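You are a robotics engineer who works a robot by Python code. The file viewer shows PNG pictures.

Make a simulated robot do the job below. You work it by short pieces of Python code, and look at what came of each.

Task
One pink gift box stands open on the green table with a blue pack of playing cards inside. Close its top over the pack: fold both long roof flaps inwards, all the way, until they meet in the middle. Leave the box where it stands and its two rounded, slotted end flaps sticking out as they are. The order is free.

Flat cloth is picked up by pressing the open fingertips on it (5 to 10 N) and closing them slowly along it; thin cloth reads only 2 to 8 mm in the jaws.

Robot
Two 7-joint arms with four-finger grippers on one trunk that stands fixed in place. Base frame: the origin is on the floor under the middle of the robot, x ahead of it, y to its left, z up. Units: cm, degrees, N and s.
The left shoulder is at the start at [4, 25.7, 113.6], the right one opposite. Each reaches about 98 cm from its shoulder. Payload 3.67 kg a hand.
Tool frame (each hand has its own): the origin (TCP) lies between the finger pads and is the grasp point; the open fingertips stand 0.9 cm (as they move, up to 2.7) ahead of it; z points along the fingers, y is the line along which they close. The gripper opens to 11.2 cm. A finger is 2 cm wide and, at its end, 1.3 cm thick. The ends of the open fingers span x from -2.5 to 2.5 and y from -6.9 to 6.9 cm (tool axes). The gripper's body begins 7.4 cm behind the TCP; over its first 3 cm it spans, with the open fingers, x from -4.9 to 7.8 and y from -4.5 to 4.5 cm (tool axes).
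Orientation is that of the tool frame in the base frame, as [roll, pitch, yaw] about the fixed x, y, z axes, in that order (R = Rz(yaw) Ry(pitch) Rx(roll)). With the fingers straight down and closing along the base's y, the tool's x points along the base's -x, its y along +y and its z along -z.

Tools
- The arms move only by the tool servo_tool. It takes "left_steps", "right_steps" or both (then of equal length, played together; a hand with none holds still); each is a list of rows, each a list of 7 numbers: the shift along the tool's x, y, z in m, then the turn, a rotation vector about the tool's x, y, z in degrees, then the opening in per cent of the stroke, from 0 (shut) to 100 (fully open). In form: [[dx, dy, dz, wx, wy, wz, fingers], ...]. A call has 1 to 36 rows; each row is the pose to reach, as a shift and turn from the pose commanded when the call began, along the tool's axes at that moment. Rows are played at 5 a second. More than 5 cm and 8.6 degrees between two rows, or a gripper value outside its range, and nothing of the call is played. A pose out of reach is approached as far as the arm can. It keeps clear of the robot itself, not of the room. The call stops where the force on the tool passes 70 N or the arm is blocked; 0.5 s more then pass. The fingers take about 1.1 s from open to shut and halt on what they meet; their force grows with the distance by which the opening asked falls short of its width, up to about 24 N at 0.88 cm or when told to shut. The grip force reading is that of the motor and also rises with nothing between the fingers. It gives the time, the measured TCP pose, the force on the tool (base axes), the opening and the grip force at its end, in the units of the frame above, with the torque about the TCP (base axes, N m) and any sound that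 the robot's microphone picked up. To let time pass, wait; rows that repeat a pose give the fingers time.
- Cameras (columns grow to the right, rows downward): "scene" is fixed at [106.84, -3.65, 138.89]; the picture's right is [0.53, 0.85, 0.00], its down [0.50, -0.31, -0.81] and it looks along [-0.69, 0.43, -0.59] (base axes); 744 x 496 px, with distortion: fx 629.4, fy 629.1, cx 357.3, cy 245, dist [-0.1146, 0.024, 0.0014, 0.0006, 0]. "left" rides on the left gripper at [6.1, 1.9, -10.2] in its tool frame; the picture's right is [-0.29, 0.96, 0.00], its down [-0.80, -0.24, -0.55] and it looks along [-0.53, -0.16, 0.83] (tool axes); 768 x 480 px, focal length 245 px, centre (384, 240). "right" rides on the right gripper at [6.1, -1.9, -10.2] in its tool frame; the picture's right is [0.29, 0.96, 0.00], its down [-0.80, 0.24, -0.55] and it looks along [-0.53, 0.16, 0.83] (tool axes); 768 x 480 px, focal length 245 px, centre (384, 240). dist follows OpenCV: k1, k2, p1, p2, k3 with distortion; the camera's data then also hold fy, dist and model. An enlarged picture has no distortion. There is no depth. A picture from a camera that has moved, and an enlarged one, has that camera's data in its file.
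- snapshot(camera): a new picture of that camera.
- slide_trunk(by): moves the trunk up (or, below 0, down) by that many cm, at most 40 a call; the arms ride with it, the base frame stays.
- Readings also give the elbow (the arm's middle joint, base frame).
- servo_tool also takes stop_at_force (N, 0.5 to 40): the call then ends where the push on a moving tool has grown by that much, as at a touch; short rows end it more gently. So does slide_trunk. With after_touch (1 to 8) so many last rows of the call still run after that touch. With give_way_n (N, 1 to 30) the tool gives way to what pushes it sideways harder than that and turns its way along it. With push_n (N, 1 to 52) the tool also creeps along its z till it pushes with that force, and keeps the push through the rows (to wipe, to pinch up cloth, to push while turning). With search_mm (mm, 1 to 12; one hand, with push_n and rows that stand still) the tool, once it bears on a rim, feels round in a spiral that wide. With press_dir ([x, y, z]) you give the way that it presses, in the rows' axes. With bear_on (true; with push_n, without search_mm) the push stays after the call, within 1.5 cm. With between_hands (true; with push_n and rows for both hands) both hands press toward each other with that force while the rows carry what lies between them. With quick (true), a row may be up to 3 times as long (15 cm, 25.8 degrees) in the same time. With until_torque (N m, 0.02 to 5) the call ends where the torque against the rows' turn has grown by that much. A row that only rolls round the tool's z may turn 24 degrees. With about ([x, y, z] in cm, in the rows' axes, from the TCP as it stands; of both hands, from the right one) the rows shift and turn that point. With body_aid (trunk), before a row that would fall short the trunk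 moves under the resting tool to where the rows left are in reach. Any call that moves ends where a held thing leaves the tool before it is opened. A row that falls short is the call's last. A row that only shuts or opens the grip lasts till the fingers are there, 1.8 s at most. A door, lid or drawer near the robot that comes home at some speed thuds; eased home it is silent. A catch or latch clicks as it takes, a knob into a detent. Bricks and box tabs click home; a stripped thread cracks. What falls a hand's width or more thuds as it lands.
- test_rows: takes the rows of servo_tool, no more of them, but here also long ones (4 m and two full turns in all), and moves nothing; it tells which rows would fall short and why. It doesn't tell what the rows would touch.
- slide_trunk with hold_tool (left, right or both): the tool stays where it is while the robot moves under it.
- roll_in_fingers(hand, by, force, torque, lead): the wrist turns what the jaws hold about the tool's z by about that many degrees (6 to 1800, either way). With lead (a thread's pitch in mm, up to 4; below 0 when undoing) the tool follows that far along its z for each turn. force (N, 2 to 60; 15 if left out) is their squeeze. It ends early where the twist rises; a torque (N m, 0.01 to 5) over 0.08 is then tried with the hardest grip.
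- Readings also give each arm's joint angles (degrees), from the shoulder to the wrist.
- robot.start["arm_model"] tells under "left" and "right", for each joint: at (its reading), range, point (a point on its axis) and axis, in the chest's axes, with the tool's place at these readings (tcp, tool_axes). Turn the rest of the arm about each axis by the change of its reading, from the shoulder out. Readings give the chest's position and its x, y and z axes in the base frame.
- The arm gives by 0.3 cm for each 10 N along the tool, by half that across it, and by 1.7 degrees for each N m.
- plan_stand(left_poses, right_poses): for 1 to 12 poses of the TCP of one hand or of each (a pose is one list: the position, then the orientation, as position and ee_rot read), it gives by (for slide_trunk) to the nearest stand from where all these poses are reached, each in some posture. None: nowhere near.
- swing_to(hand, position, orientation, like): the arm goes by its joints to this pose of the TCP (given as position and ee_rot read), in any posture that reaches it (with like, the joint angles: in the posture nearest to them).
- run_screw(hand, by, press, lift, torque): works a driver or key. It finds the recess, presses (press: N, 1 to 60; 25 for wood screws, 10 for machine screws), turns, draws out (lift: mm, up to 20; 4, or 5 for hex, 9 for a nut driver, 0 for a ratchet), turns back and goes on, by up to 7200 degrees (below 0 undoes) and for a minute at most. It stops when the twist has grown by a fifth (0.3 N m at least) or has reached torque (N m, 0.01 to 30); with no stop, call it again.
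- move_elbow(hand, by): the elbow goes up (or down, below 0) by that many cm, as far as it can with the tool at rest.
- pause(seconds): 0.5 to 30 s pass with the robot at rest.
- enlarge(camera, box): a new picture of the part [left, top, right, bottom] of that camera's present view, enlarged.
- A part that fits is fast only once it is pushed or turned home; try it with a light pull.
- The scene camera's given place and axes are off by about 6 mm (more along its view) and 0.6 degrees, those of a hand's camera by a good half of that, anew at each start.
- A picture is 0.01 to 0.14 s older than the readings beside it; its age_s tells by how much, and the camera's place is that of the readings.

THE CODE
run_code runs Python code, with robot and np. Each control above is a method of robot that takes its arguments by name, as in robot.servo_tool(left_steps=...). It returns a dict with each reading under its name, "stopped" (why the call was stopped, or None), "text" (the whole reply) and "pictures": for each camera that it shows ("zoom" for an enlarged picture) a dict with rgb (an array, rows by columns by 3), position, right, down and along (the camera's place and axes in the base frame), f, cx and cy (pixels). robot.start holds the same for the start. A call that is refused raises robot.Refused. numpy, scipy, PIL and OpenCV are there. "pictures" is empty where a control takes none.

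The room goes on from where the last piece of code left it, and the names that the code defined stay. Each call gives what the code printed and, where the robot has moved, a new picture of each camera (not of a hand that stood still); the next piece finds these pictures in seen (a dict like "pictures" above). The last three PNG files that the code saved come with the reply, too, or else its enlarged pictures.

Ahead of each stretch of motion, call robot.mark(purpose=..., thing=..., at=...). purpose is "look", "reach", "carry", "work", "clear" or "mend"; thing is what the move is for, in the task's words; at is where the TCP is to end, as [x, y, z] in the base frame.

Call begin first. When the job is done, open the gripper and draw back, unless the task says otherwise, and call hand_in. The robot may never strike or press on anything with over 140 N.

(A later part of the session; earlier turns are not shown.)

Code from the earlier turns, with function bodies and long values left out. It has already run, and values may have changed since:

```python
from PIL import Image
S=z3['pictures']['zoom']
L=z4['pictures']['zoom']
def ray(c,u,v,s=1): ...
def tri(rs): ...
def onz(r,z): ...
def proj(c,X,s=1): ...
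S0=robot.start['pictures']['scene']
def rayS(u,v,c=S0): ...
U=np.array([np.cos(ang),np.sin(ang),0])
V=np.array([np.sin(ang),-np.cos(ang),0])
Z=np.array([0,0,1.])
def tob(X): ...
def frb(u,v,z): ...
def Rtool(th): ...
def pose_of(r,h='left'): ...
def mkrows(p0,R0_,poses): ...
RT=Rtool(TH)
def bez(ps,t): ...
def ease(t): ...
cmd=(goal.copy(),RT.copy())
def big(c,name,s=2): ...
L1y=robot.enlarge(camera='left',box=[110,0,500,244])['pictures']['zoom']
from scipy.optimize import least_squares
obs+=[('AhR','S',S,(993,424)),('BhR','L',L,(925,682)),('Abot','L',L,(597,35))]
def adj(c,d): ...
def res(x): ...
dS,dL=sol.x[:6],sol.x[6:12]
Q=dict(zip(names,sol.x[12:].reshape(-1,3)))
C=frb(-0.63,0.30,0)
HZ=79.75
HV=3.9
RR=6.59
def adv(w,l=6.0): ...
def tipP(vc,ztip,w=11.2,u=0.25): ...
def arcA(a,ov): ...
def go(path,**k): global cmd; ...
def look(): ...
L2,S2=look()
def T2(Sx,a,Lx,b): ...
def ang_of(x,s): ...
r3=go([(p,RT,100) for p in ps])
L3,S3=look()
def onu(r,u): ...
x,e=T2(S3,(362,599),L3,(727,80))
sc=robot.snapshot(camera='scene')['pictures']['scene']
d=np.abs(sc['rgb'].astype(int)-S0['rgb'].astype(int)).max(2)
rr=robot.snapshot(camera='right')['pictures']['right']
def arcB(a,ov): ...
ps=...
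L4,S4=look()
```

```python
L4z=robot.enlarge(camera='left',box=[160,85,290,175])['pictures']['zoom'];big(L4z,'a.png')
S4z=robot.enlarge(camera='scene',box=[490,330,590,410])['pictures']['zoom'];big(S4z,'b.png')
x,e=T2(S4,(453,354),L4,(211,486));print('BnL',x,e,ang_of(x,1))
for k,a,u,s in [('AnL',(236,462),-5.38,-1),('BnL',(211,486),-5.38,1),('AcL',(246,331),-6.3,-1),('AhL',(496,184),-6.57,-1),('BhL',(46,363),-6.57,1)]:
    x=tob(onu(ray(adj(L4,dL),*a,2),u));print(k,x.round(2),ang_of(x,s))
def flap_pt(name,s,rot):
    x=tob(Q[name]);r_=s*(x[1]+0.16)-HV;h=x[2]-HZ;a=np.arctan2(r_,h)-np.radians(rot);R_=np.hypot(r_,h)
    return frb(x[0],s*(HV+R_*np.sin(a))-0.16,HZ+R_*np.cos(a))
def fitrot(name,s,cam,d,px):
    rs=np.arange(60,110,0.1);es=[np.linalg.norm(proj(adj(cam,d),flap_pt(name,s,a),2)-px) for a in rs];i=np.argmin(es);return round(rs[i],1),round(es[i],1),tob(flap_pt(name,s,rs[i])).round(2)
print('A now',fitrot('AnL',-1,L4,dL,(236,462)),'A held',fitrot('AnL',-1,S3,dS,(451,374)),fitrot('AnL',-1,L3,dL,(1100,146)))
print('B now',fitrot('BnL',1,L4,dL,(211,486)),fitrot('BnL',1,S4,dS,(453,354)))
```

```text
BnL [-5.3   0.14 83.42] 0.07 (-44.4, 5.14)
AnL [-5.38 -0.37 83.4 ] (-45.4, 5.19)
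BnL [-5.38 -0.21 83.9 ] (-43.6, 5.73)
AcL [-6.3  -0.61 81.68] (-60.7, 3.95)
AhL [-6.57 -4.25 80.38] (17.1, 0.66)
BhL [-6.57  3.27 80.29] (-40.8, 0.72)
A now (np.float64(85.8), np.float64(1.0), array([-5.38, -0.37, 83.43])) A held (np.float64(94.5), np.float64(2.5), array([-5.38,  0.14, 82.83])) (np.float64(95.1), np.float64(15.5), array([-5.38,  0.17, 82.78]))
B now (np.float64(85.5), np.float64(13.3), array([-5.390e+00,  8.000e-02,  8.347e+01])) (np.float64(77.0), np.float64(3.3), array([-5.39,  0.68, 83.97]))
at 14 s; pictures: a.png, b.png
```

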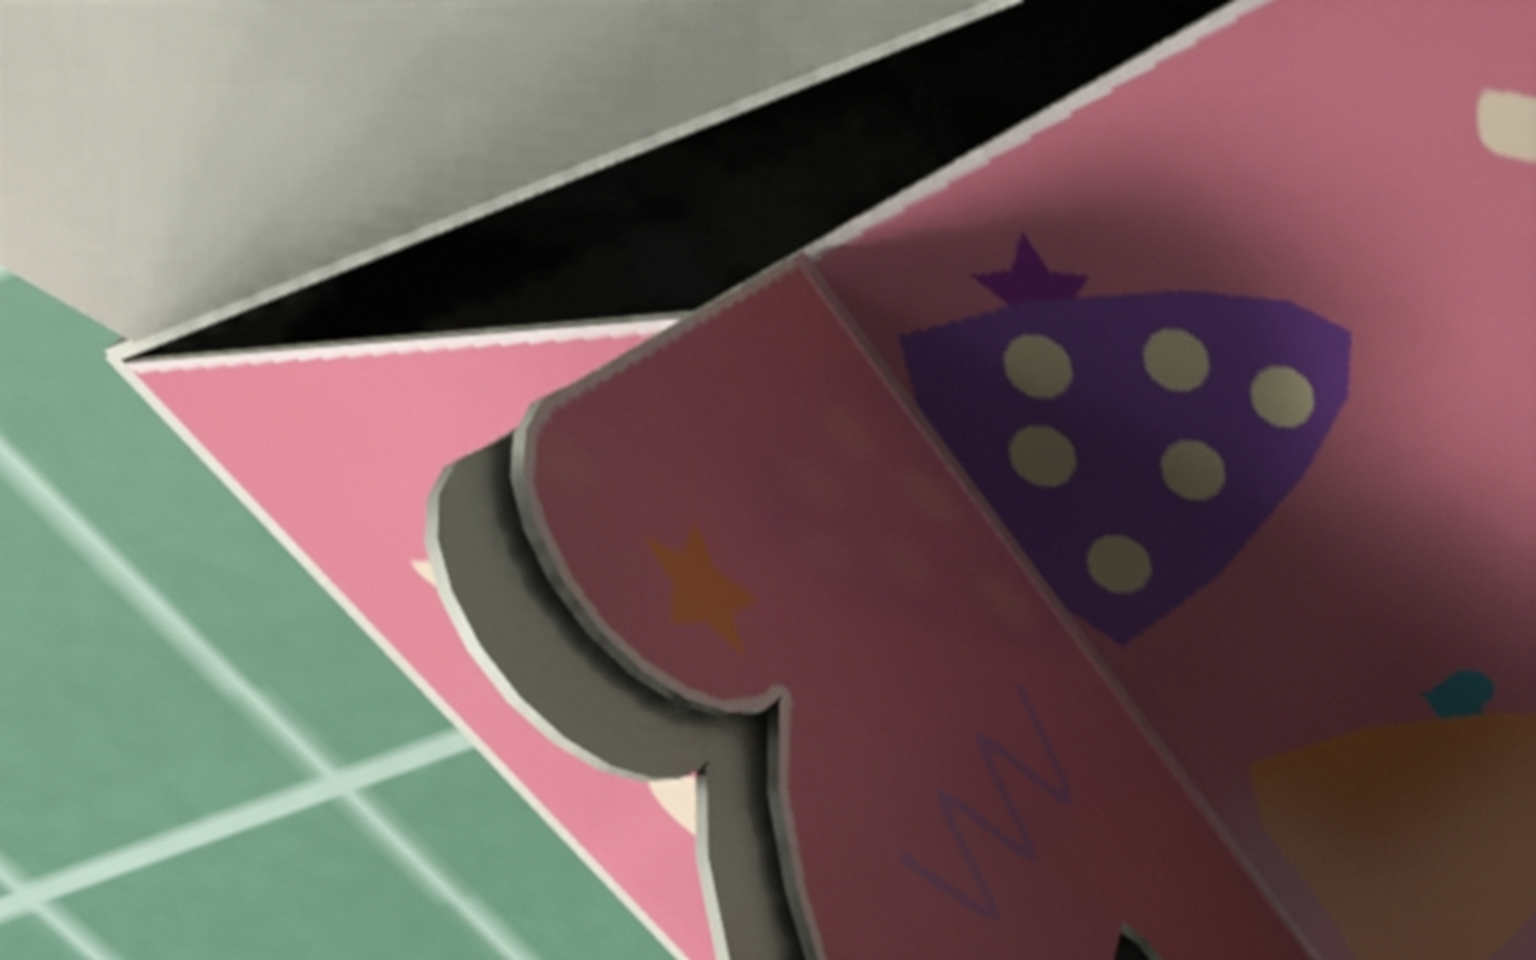

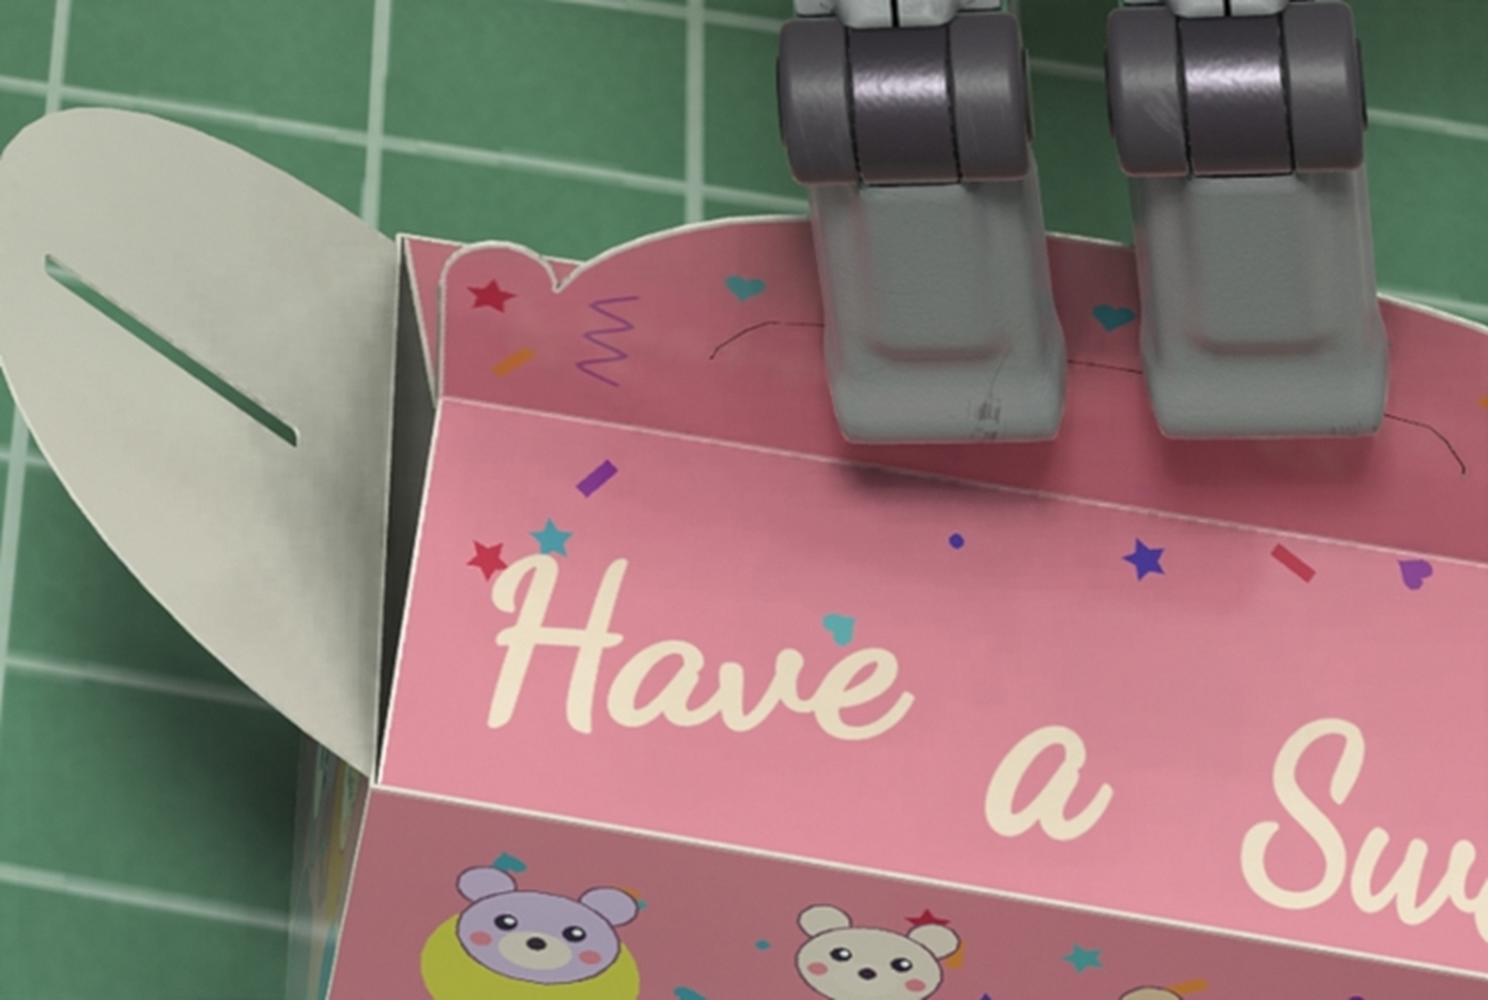

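```python
L4f=robot.enlarge(camera='left',box=[265,225,395,315])['pictures']['zoom'];big(L4f,'a.png')
views={'S':('S',S,0),'L':('L',L,0),'L1':('L',L1y,0),'S2':('S',S2,1),'L2':('L',L2,1),'S3':('S',S3,2),'L3':('L',L3,2),'S4':('S',S4,3),'L4':('L',L4,3),'L4z':('L',L4z,3),'S4z':('S',S4z,3)}
OB=[]
for k,t,c,a in obs:
    n=[m for m in views if views[m][1] is c]
    if n and k!='Abot': OB.append((n[0],k,a))
def add(v,d):
    for k,a in d.items(): OB.append((v,k,a))
add('S2',{'AcL':(416,189),'AnL':(466,118),'AcR':(1025,281),'AnR':(978,191),'AholeL':(539,161),'AholeR':(898,216)})
add('L2',{'AcL':(767,153),'AnL':(958,208),'AhL':(722,62),'BhL':(243,260),'BcL':(53,420),'AcR':(897,809),'AnR':(983,790),'BhR':(584,757),'sL0':(417,88),'sR0':(730,767),'sR1':(762,878),'AholeL':(895,371)})
add('S3',{'AcL':(393,412),'AcR':(1014,512),'AnL':(451,374),'AnR':(995,455)})
add('L3',{'AnL':(1098,146),'BcL':(626,229),'BnL':(501,376),'BhL':(727,80),'BhR':(863,714),'BcR':(833,849),'sR0':(1031,723),'sR1':(1054,845)})
add('S4',{'BcL':(396,406),'BcR':(1019,506),'BnL':(453,354),'BnR':(995,438),'BhR':(1031,712)})
add('L4',{'AhL':(496,184),'BhL':(46,363),'AhR':(737,745),'AcR':(595,820),'sL0':(182,214),'sR0':(615,824),'sR1':(650,932)})
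add('L4z',{'AcL':(803,252),'AnL':(781,692),'BnL':(706,766),'BhL':(110,355)})
add('S4z',{'BnL':(557,290),'BcL':(441,397)})
def model(x,k,t):
    cu,cv,yaw,hz,hl,hv,pl,cl,bend,nl,nh,ol,oh,s0u,s0z,s1u,s1z=x[:17];an=x[17+12:]
    e=-1 if 'L' in k else 1
    if k[0]=='s': u,v,z=(e*s0u,0,s0z) if k[2]=='0' else (e*s1u,0,s1z)
    else:
        s=-1 if k[0]=='A' else 1;a=np.radians(an[AI[k[0]][t]]);b=a+np.radians(bend);w=k[1:-1]
        if w=='h': u,v,z=e*hl,s*hv,0
        else:
            l,h={'c':(cl,0),'n':(nl,nh),'hole':(ol,oh)}[w];u=e*l;v=s*(hv+pl*np.sin(a)+h*np.sin(b));z=pl*np.cos(a)+h*np.cos(b)
    y=np.radians(yaw);return frb(cu+u*np.cos(y)-v*np.sin(y),cv+u*np.sin(y)+v*np.cos(y),hz+z)
AI={'A':[0,1,2,3],'B':[4,4,4,5]}
x0=np.r_[-.14,-.16,0,79.75,6.42,3.9,4.14,6.18,67,5.25,1.9,3.66,1.0,7.5,.65,10.27,2.6,dS,dL,21,1,-72,-65,21,-65]
def res2(x):
    d={'S':x[17:23],'L':x[23:29]};out=[];cams={v:adj(c,d[ty]) for v,(ty,c,t) in views.items()}
    for v,k,a in OB:
        c=cams[v];X=model(x,k,views[v][2]);sc_=2*c['f']/((X-c['position'])@c['along'])
        out+=list((proj(c,X,2)-a)/np.hypot(1.5,0.03*sc_))
    return np.r_[out,x[17:20]/[.4,.4,.7],x[20:23]/.4,x[23:26]/.22,x[26:29]/.25]
s2=least_squares(res2,x0,loss='soft_l1');print(s2.x[:17].round(2),s2.x[17:29].round(2),s2.x[29:].round(1),np.sqrt(np.mean(s2.fun**2)))
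print('sd',np.sqrt(np.diag(np.linalg.inv(s2.jac.T@s2.jac)))[29:].round(1))
for k in ('AcL','BcL','AnL','BnL'): print(k,tob(model(s2.x,k,3)).round(2))
for i,(v,k,a) in enumerate(OB):
    if np.abs(s2.fun[2*i:2*i+2]).max()>2: print(v,k,s2.fun[2*i:2*i+2].round(1))
```

```text
[-0.19 -0.    0.1  79.45  6.48  3.94  4.18  6.21 66.11  5.29  1.89  3.69
  1.04  7.53  0.7  10.33  2.67] [-0.81 -0.1  -1.03 -0.12 -0.55  0.32 -0.34  0.03  0.4   0.09 -0.1   0.18] [ 21.3   0.9 -72.2 -67.5  21.2 -64. ] 1.008043920479856
sd [0.3 0.3 0.6 0.8 0.4 0.8]
AcL [-6.39 -0.1  81.05]
BcL [-6.4   0.17 81.28]
AnL [-5.470e+00 -5.000e-02  8.294e+01]
BnL [-5.47  0.24 83.17]
L BhL [-2.2 -0.2]
L AcR [-3.   0.6]
L2 sL0 [2.1 0.2]
S3 AcL [-0.8  3.7]
S3 AcR [-1.1  3.5]
S3 AnR [-4.   0.3]
L3 AnL [ 2.3 -4.1]
L4 sL0 [-0.9 -2.3]
L4z AcL [-2.4 -1. ]
L4z BnL [-1.7 -2.7]
at 14 s; pictures: a.png
```

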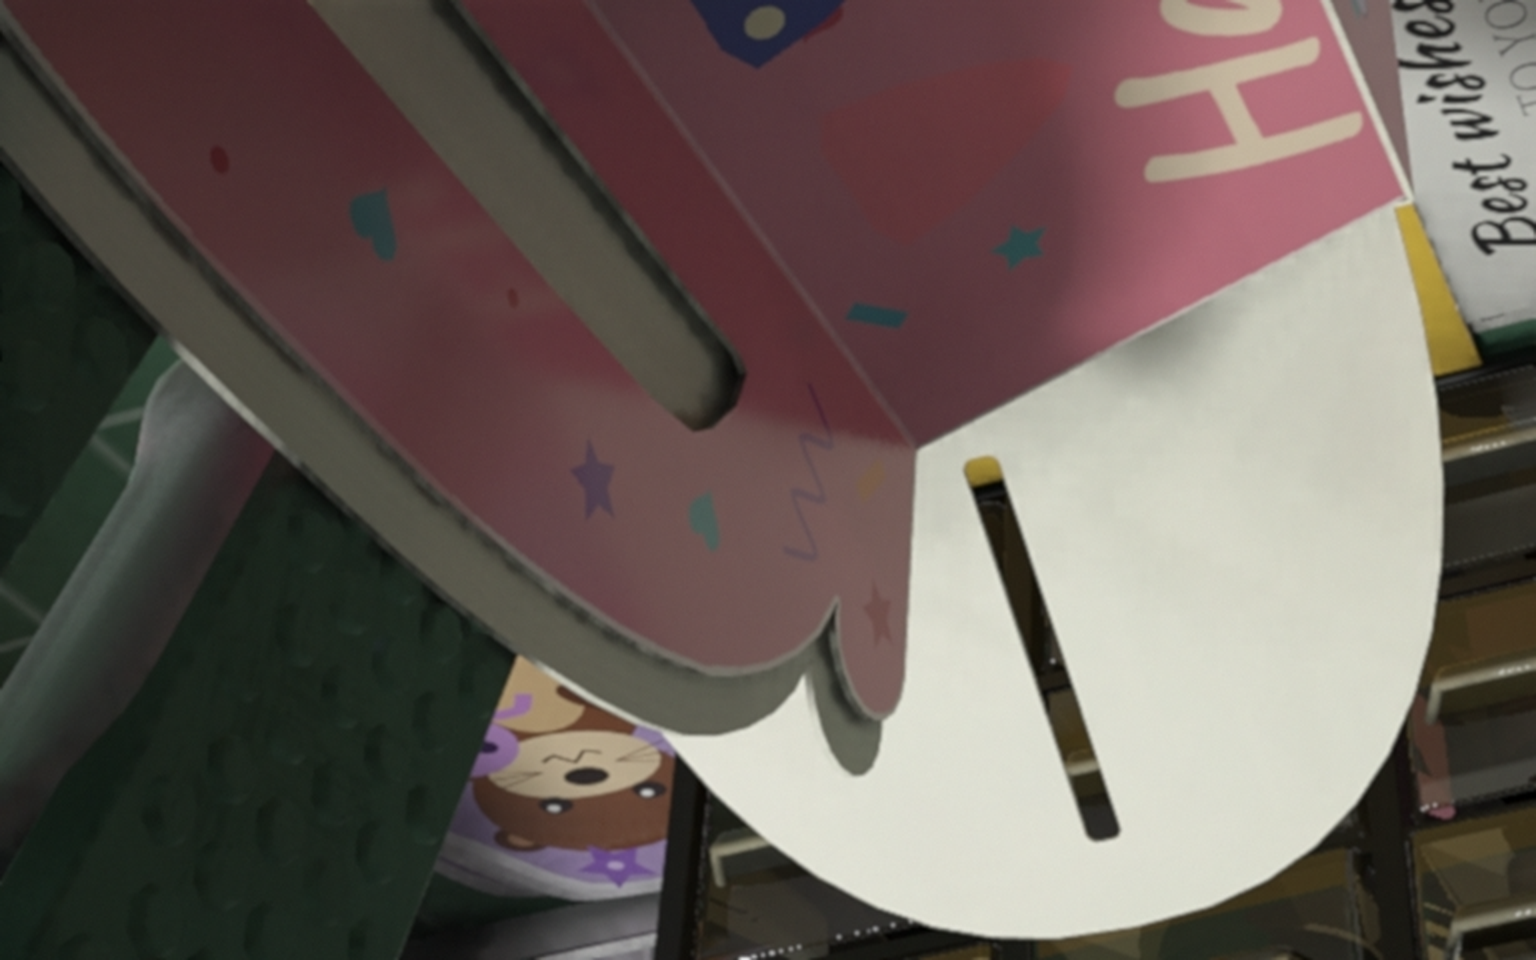

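```python
model0=model
def model(x,k,t):
    y=np.array(x[:35])
    if k[0]=='A' and t==2: y[8]+=x[35]
    if k[0]=='A' and t==3: y[8]+=x[36]
    if k[0]=='B' and t==3: y[8]+=x[37]
    return model0(y,k,t)
s3=least_squares(res2,np.r_[s2.x,0,0,0],loss='soft_l1');print(s3.x[:17].round(2),s3.x[17:29].round(2),s3.x[29:].round(1),np.sqrt(np.mean(s3.fun**2)))
print('sd',np.sqrt(np.diag(np.linalg.inv(s3.jac.T@s3.jac)))[29:].round(1))
for t in (2,3):
  for k in ('AcL','BcL','AnL','BnL'): print(t,k,tob(model(s3.x,k,t)).round(2))
```

```text
[-1.700e-01 -3.000e-02  1.200e-01  7.948e+01  6.470e+00  3.940e+00
  4.190e+00  6.200e+00  6.715e+01  5.280e+00  1.900e+00  3.680e+00
  1.050e+00  7.520e+00  7.100e-01  1.032e+01  2.670e+00] [-0.77 -0.03 -0.93 -0.06 -0.54  0.31 -0.32  0.05  0.41  0.1  -0.09  0.19] [ 20.9   0.6 -69.5 -67.5  21.  -64.4 -10.8  -0.7   0.5] 0.8518507154218036
sd [0.4 0.4 0.6 0.9 0.4 0.8 1.9 1.6 1.4]
2 AcL [-6.370e+00 -6.000e-02  8.095e+01]
2 BcL [-6.38  5.4  83.39]
2 AnL [-5.45  0.37 82.8 ]
2 BnL [-5.46  7.3  83.45]
3 AcL [-6.37 -0.12 81.08]
3 BcL [-6.37  0.13 81.29]
3 AnL [-5.450e+00 -8.000e-02  8.298e+01]
3 BnL [-5.45  0.24 83.19]
at 14 s; pictures: none, as the robot has not moved
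```

```python
ps=[cmd[0]-V*0.17-Z*0.13,cmd[0]-V*0.32-Z*0.25]
robot.mark(purpose='work',thing='second long roof flap of the pink gift box',at=[float(a) for a in ps[-1]])
r5=go([(p,RT,100) for p in ps])
L5,S5=look()
L5z=robot.enlarge(camera='left',box=[160,85,290,175])['pictures']['zoom'];big(L5z,'c.png')
```

```text
stopped None cmd [ 2.000e-02 -5.850e+00  8.423e+01] at [-0.17 -5.72 84.46] [180.0, 15.0, -135.3] F [0.2, 0.2, 0.4] w 11.2 0.0 ['heard: thud']
at 15 s; pictures: scene, left, a.png, b.png, c.png
```

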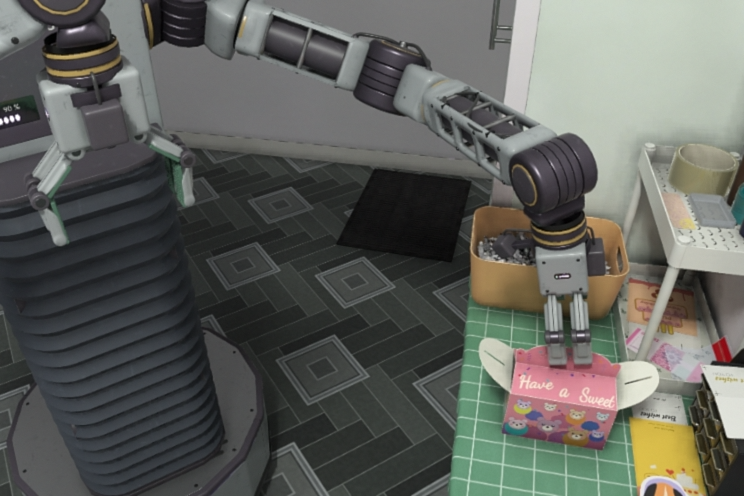

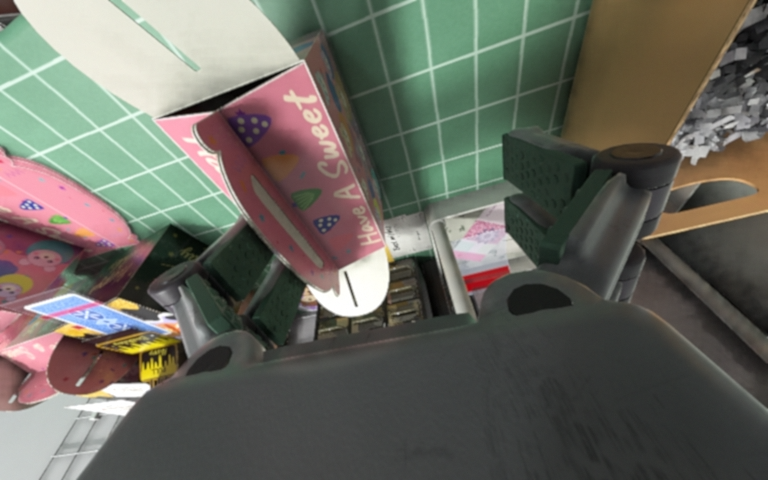

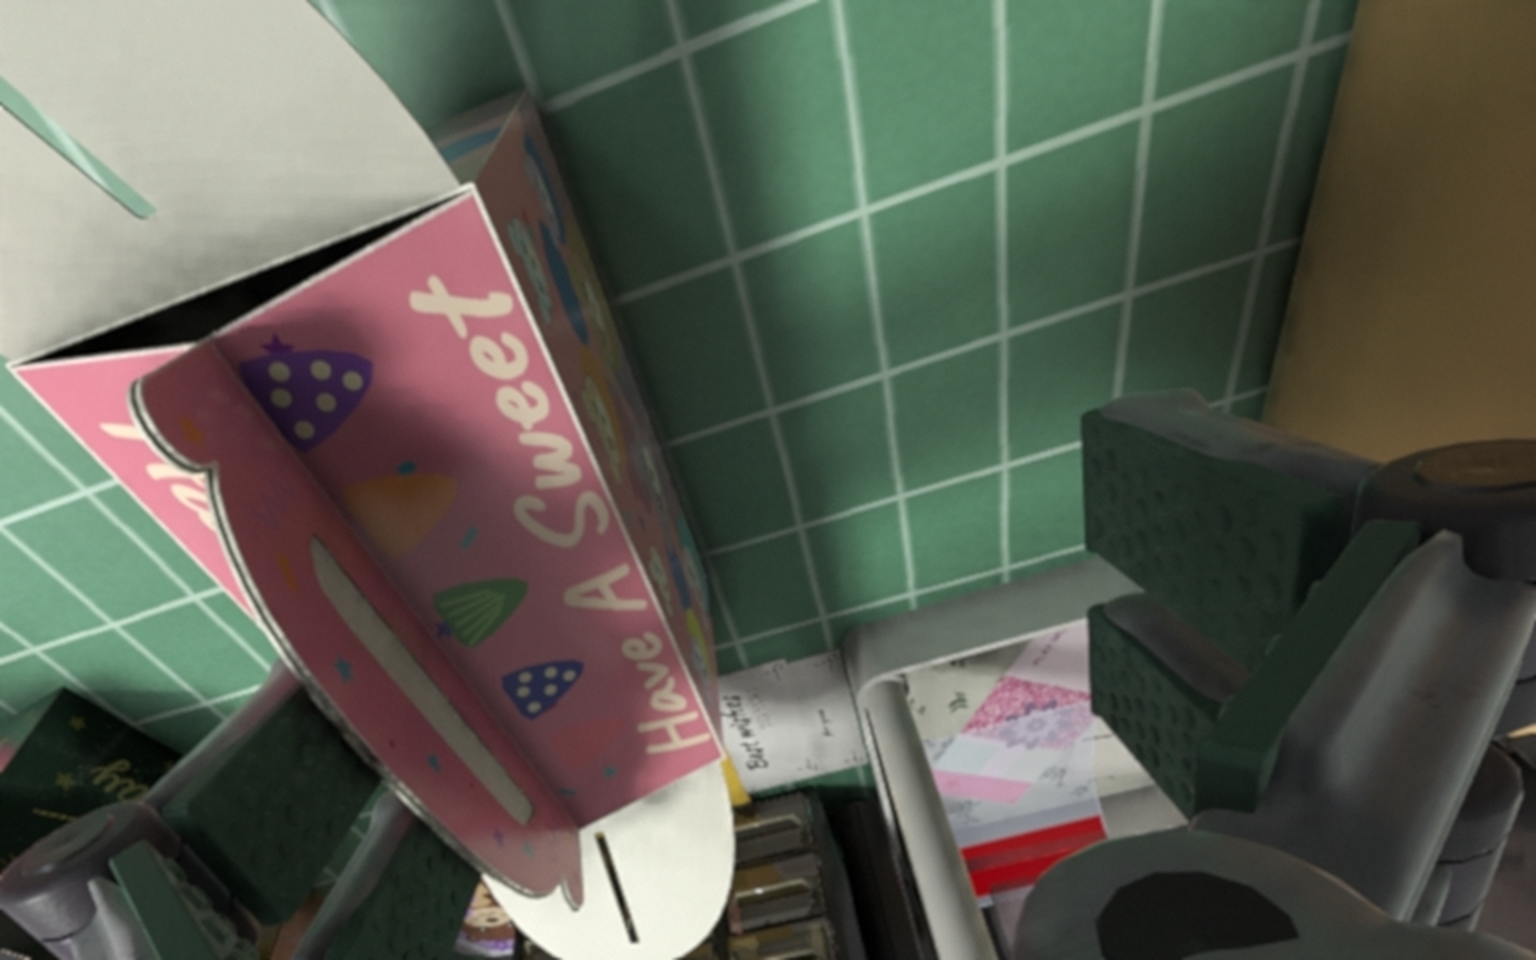

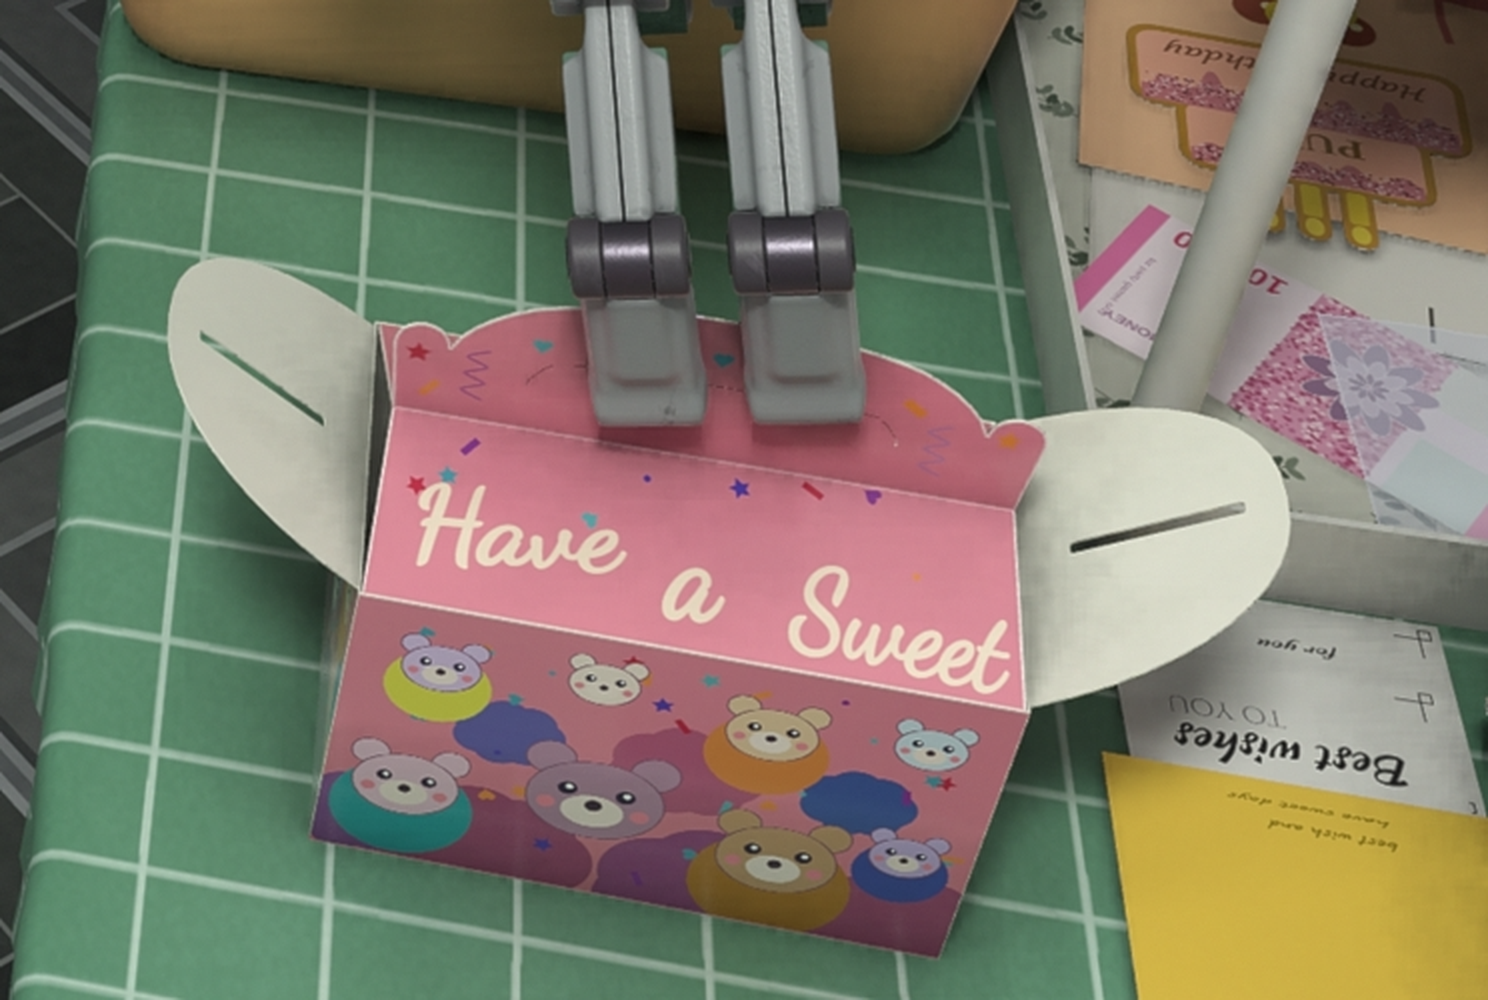

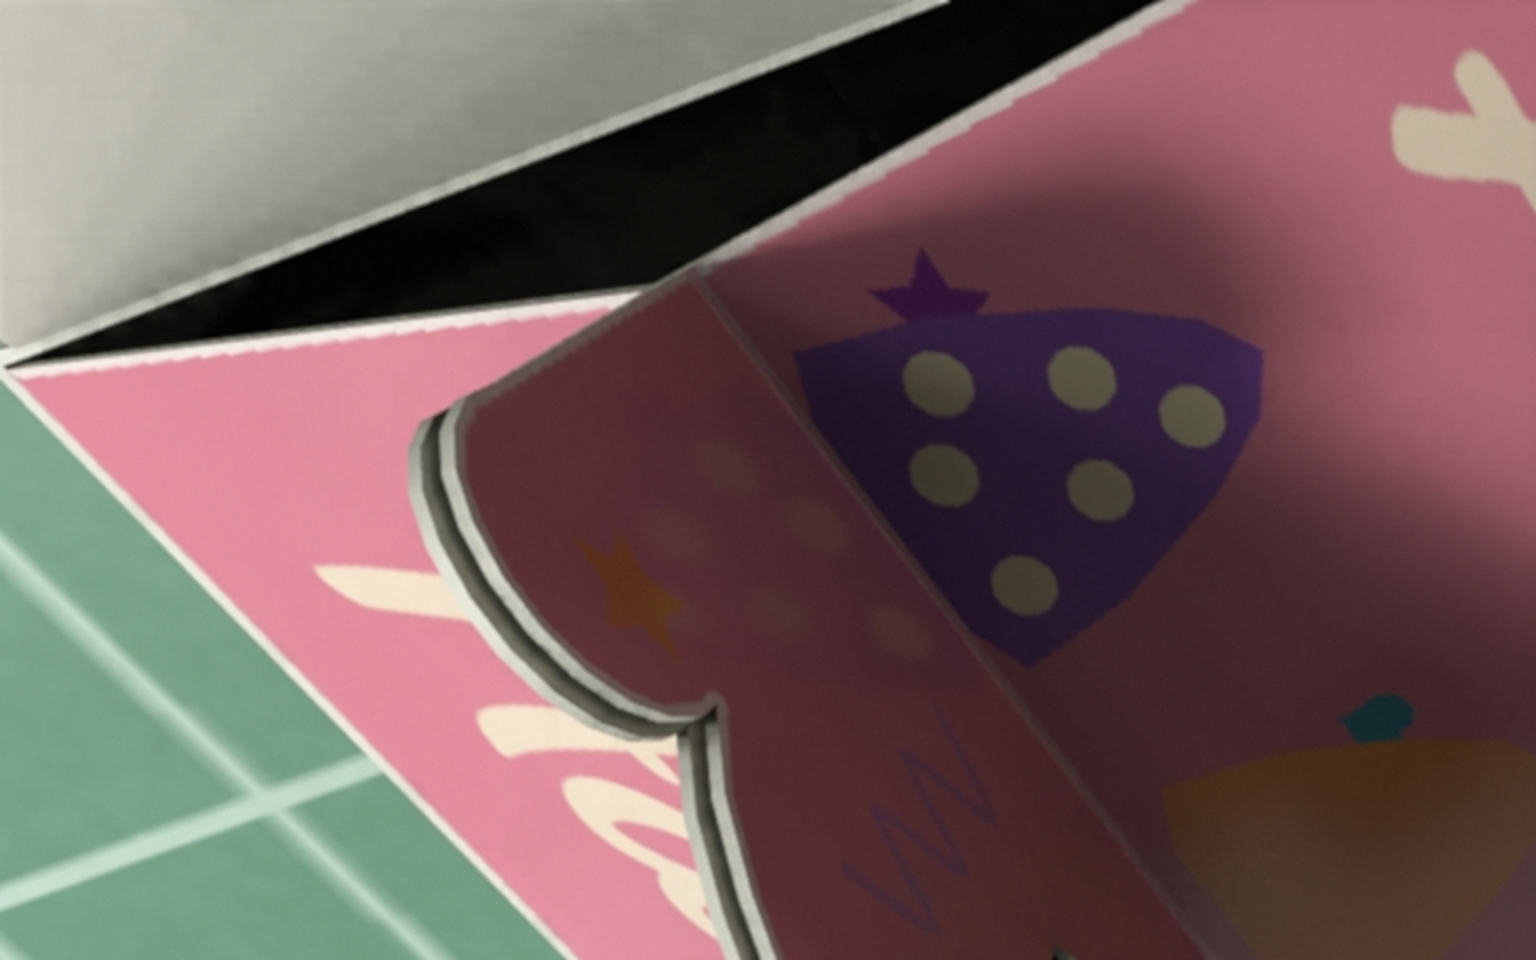

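```python
a=cmd[0].copy();end=frb(-9,-2.5,99)
ps=[a+V*0.35+Z*0.05,a+V*0.85+Z*0.45]
b=ps[-1]
for t in (0.1,0.22,0.36,0.52,0.68,0.82,0.93,1.0): ps.append(bez([b,b+V*2.2+Z*6,end],t))
print(np.round([tob(p) for p in ps],1))
robot.mark(purpose='clear',thing='pink gift box',at=[float(x) for x in end])
r6=go([(p,RT,100) for p in ps])
S6=robot.enlarge(camera='scene',box=[470,295,670,455])['pictures']['zoom'];big(S6,'a.png')
Lc=robot.snapshot(camera='left')['pictures']['left'];px=proj(Lc,frb(0,0,81));print(px)
L6=robot.enlarge(camera='left',box=[int(px[0]-130),int(px[1]-100),int(px[0]+130),int(px[1]+80)])['pictures']['zoom'];big(L6,'b.png')
```

```text
[[ 0.  -5.5 84.3]
 [ 0.  -5.  84.7]
 [-0.1 -4.6 85.9]
 [-0.4 -4.1 87.4]
 [-1.2 -3.7 89.3]
 [-2.4 -3.2 91.6]
 [-4.2 -2.9 93.9]
 [-6.  -2.7 96.1]
 [-7.8 -2.6 97.8]
 [-9.  -2.5 99. ]]
stopped None cmd [-9.  -2.5 99. ] at [-9.49 -2.25 99.25] [180.0, 15.2, -135.3] F [0.1, 1.4, 0.3] w 11.2 0.1 []
[375.8184771  180.61669281]
at 17 s; pictures: scene, left, a.png, b.png
```

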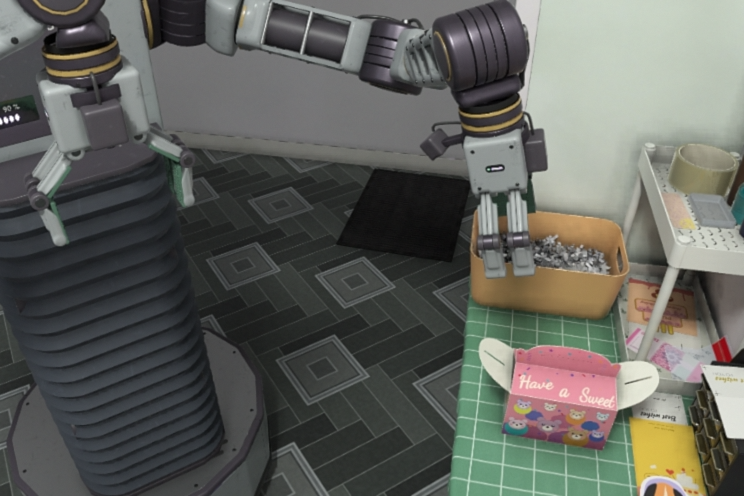

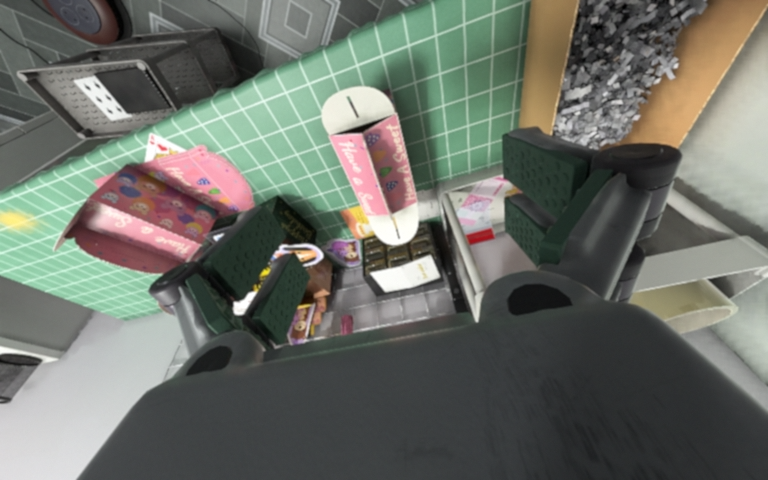

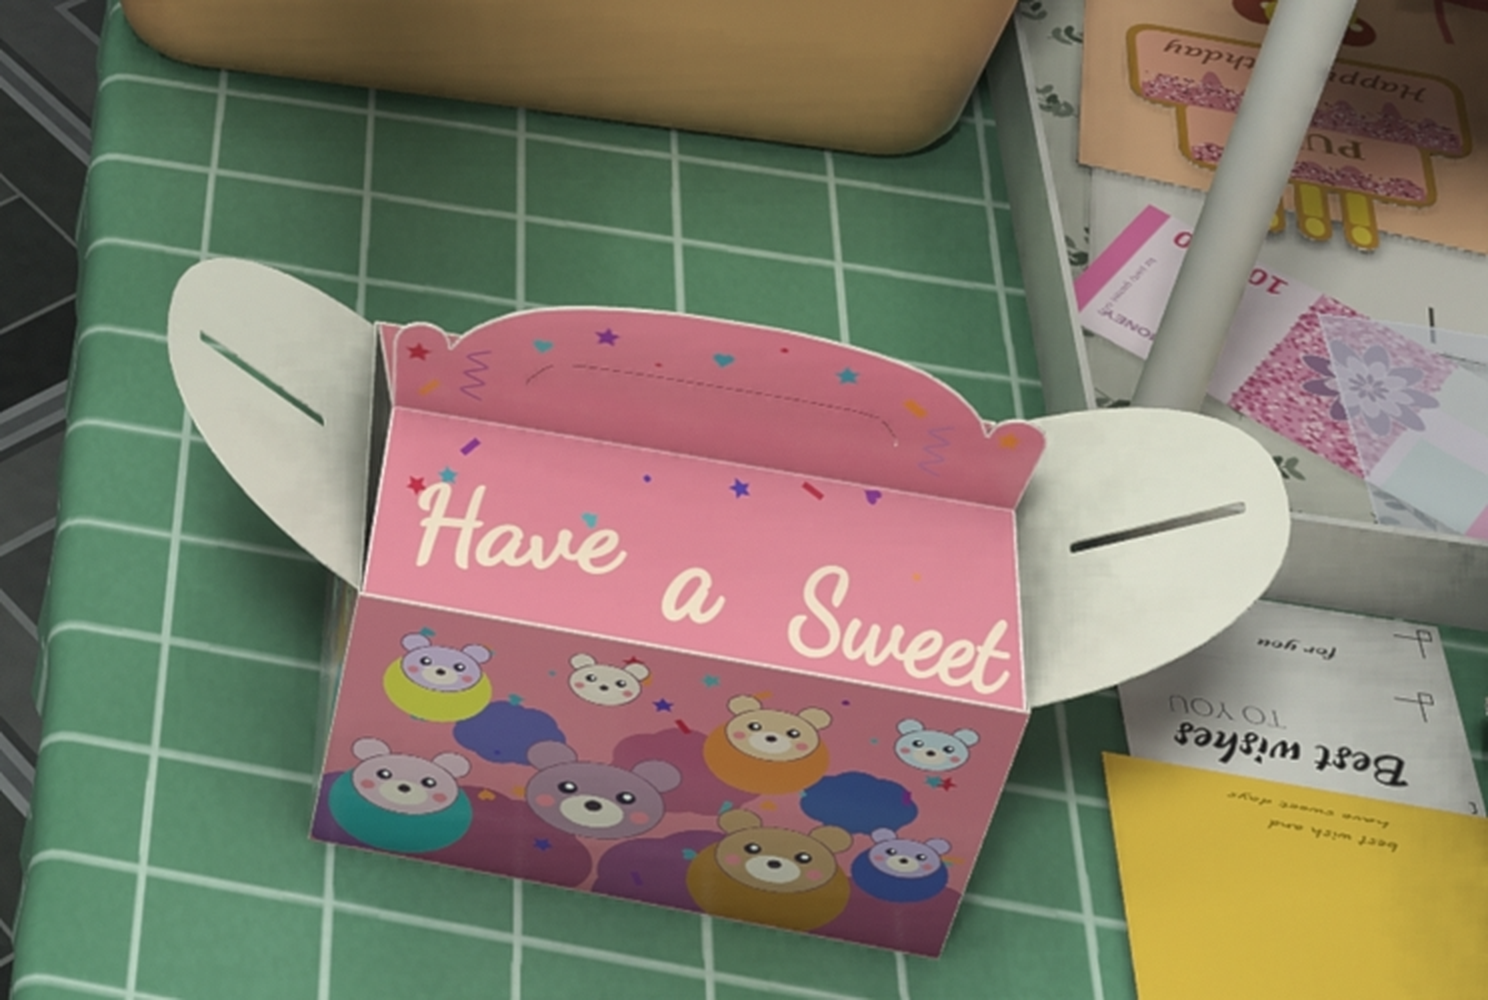

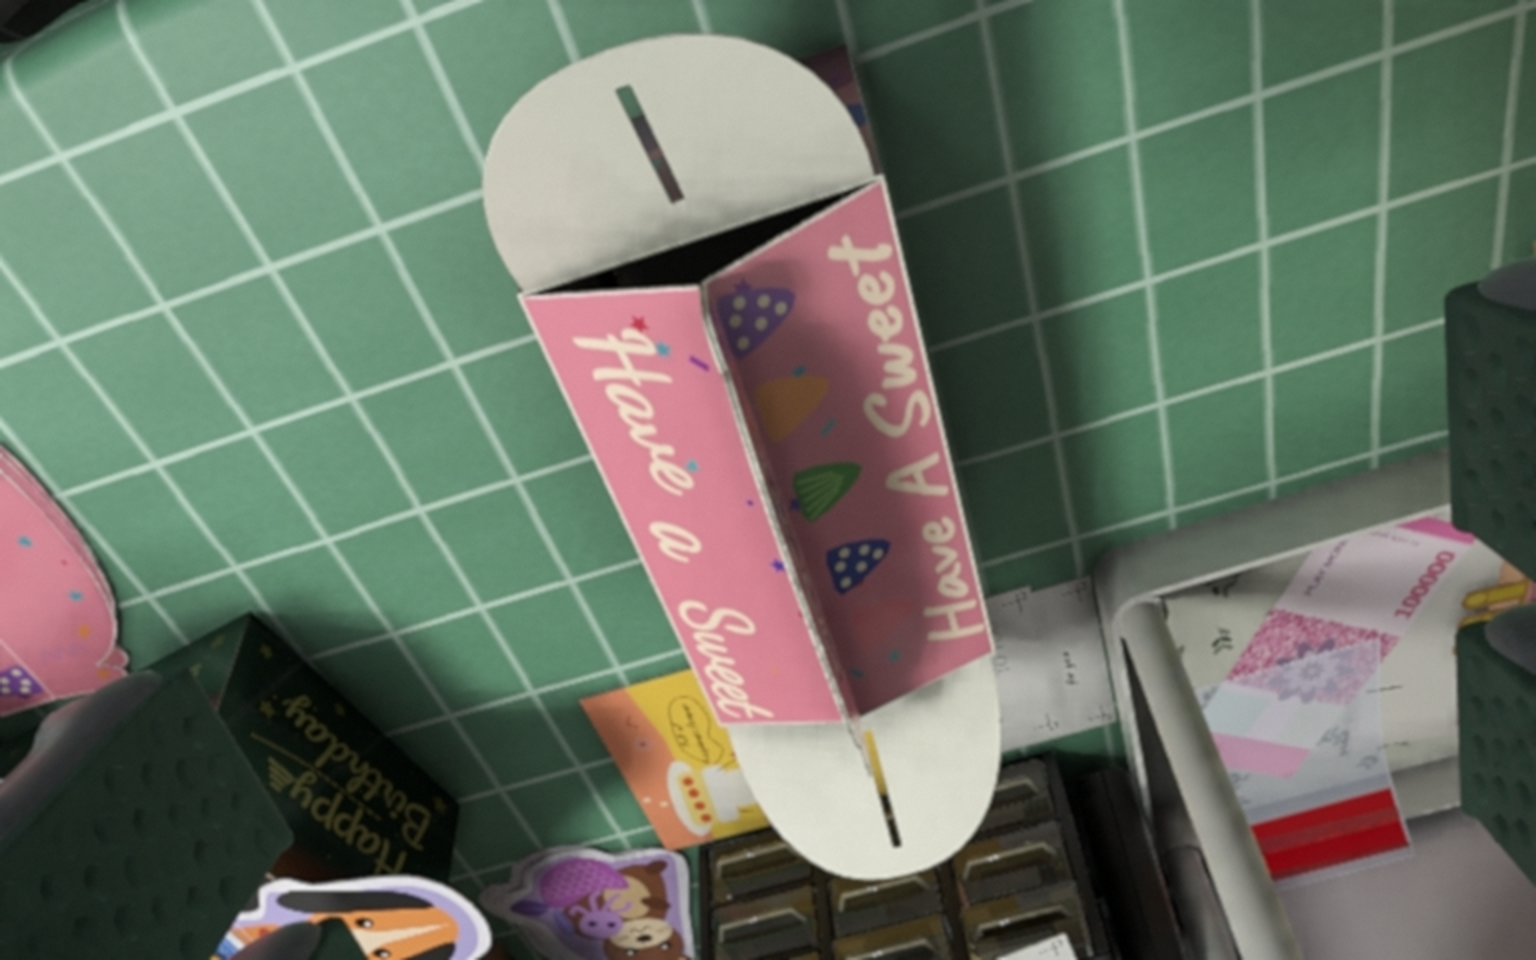

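Request:
hand_in()

```text
Handed in.
```

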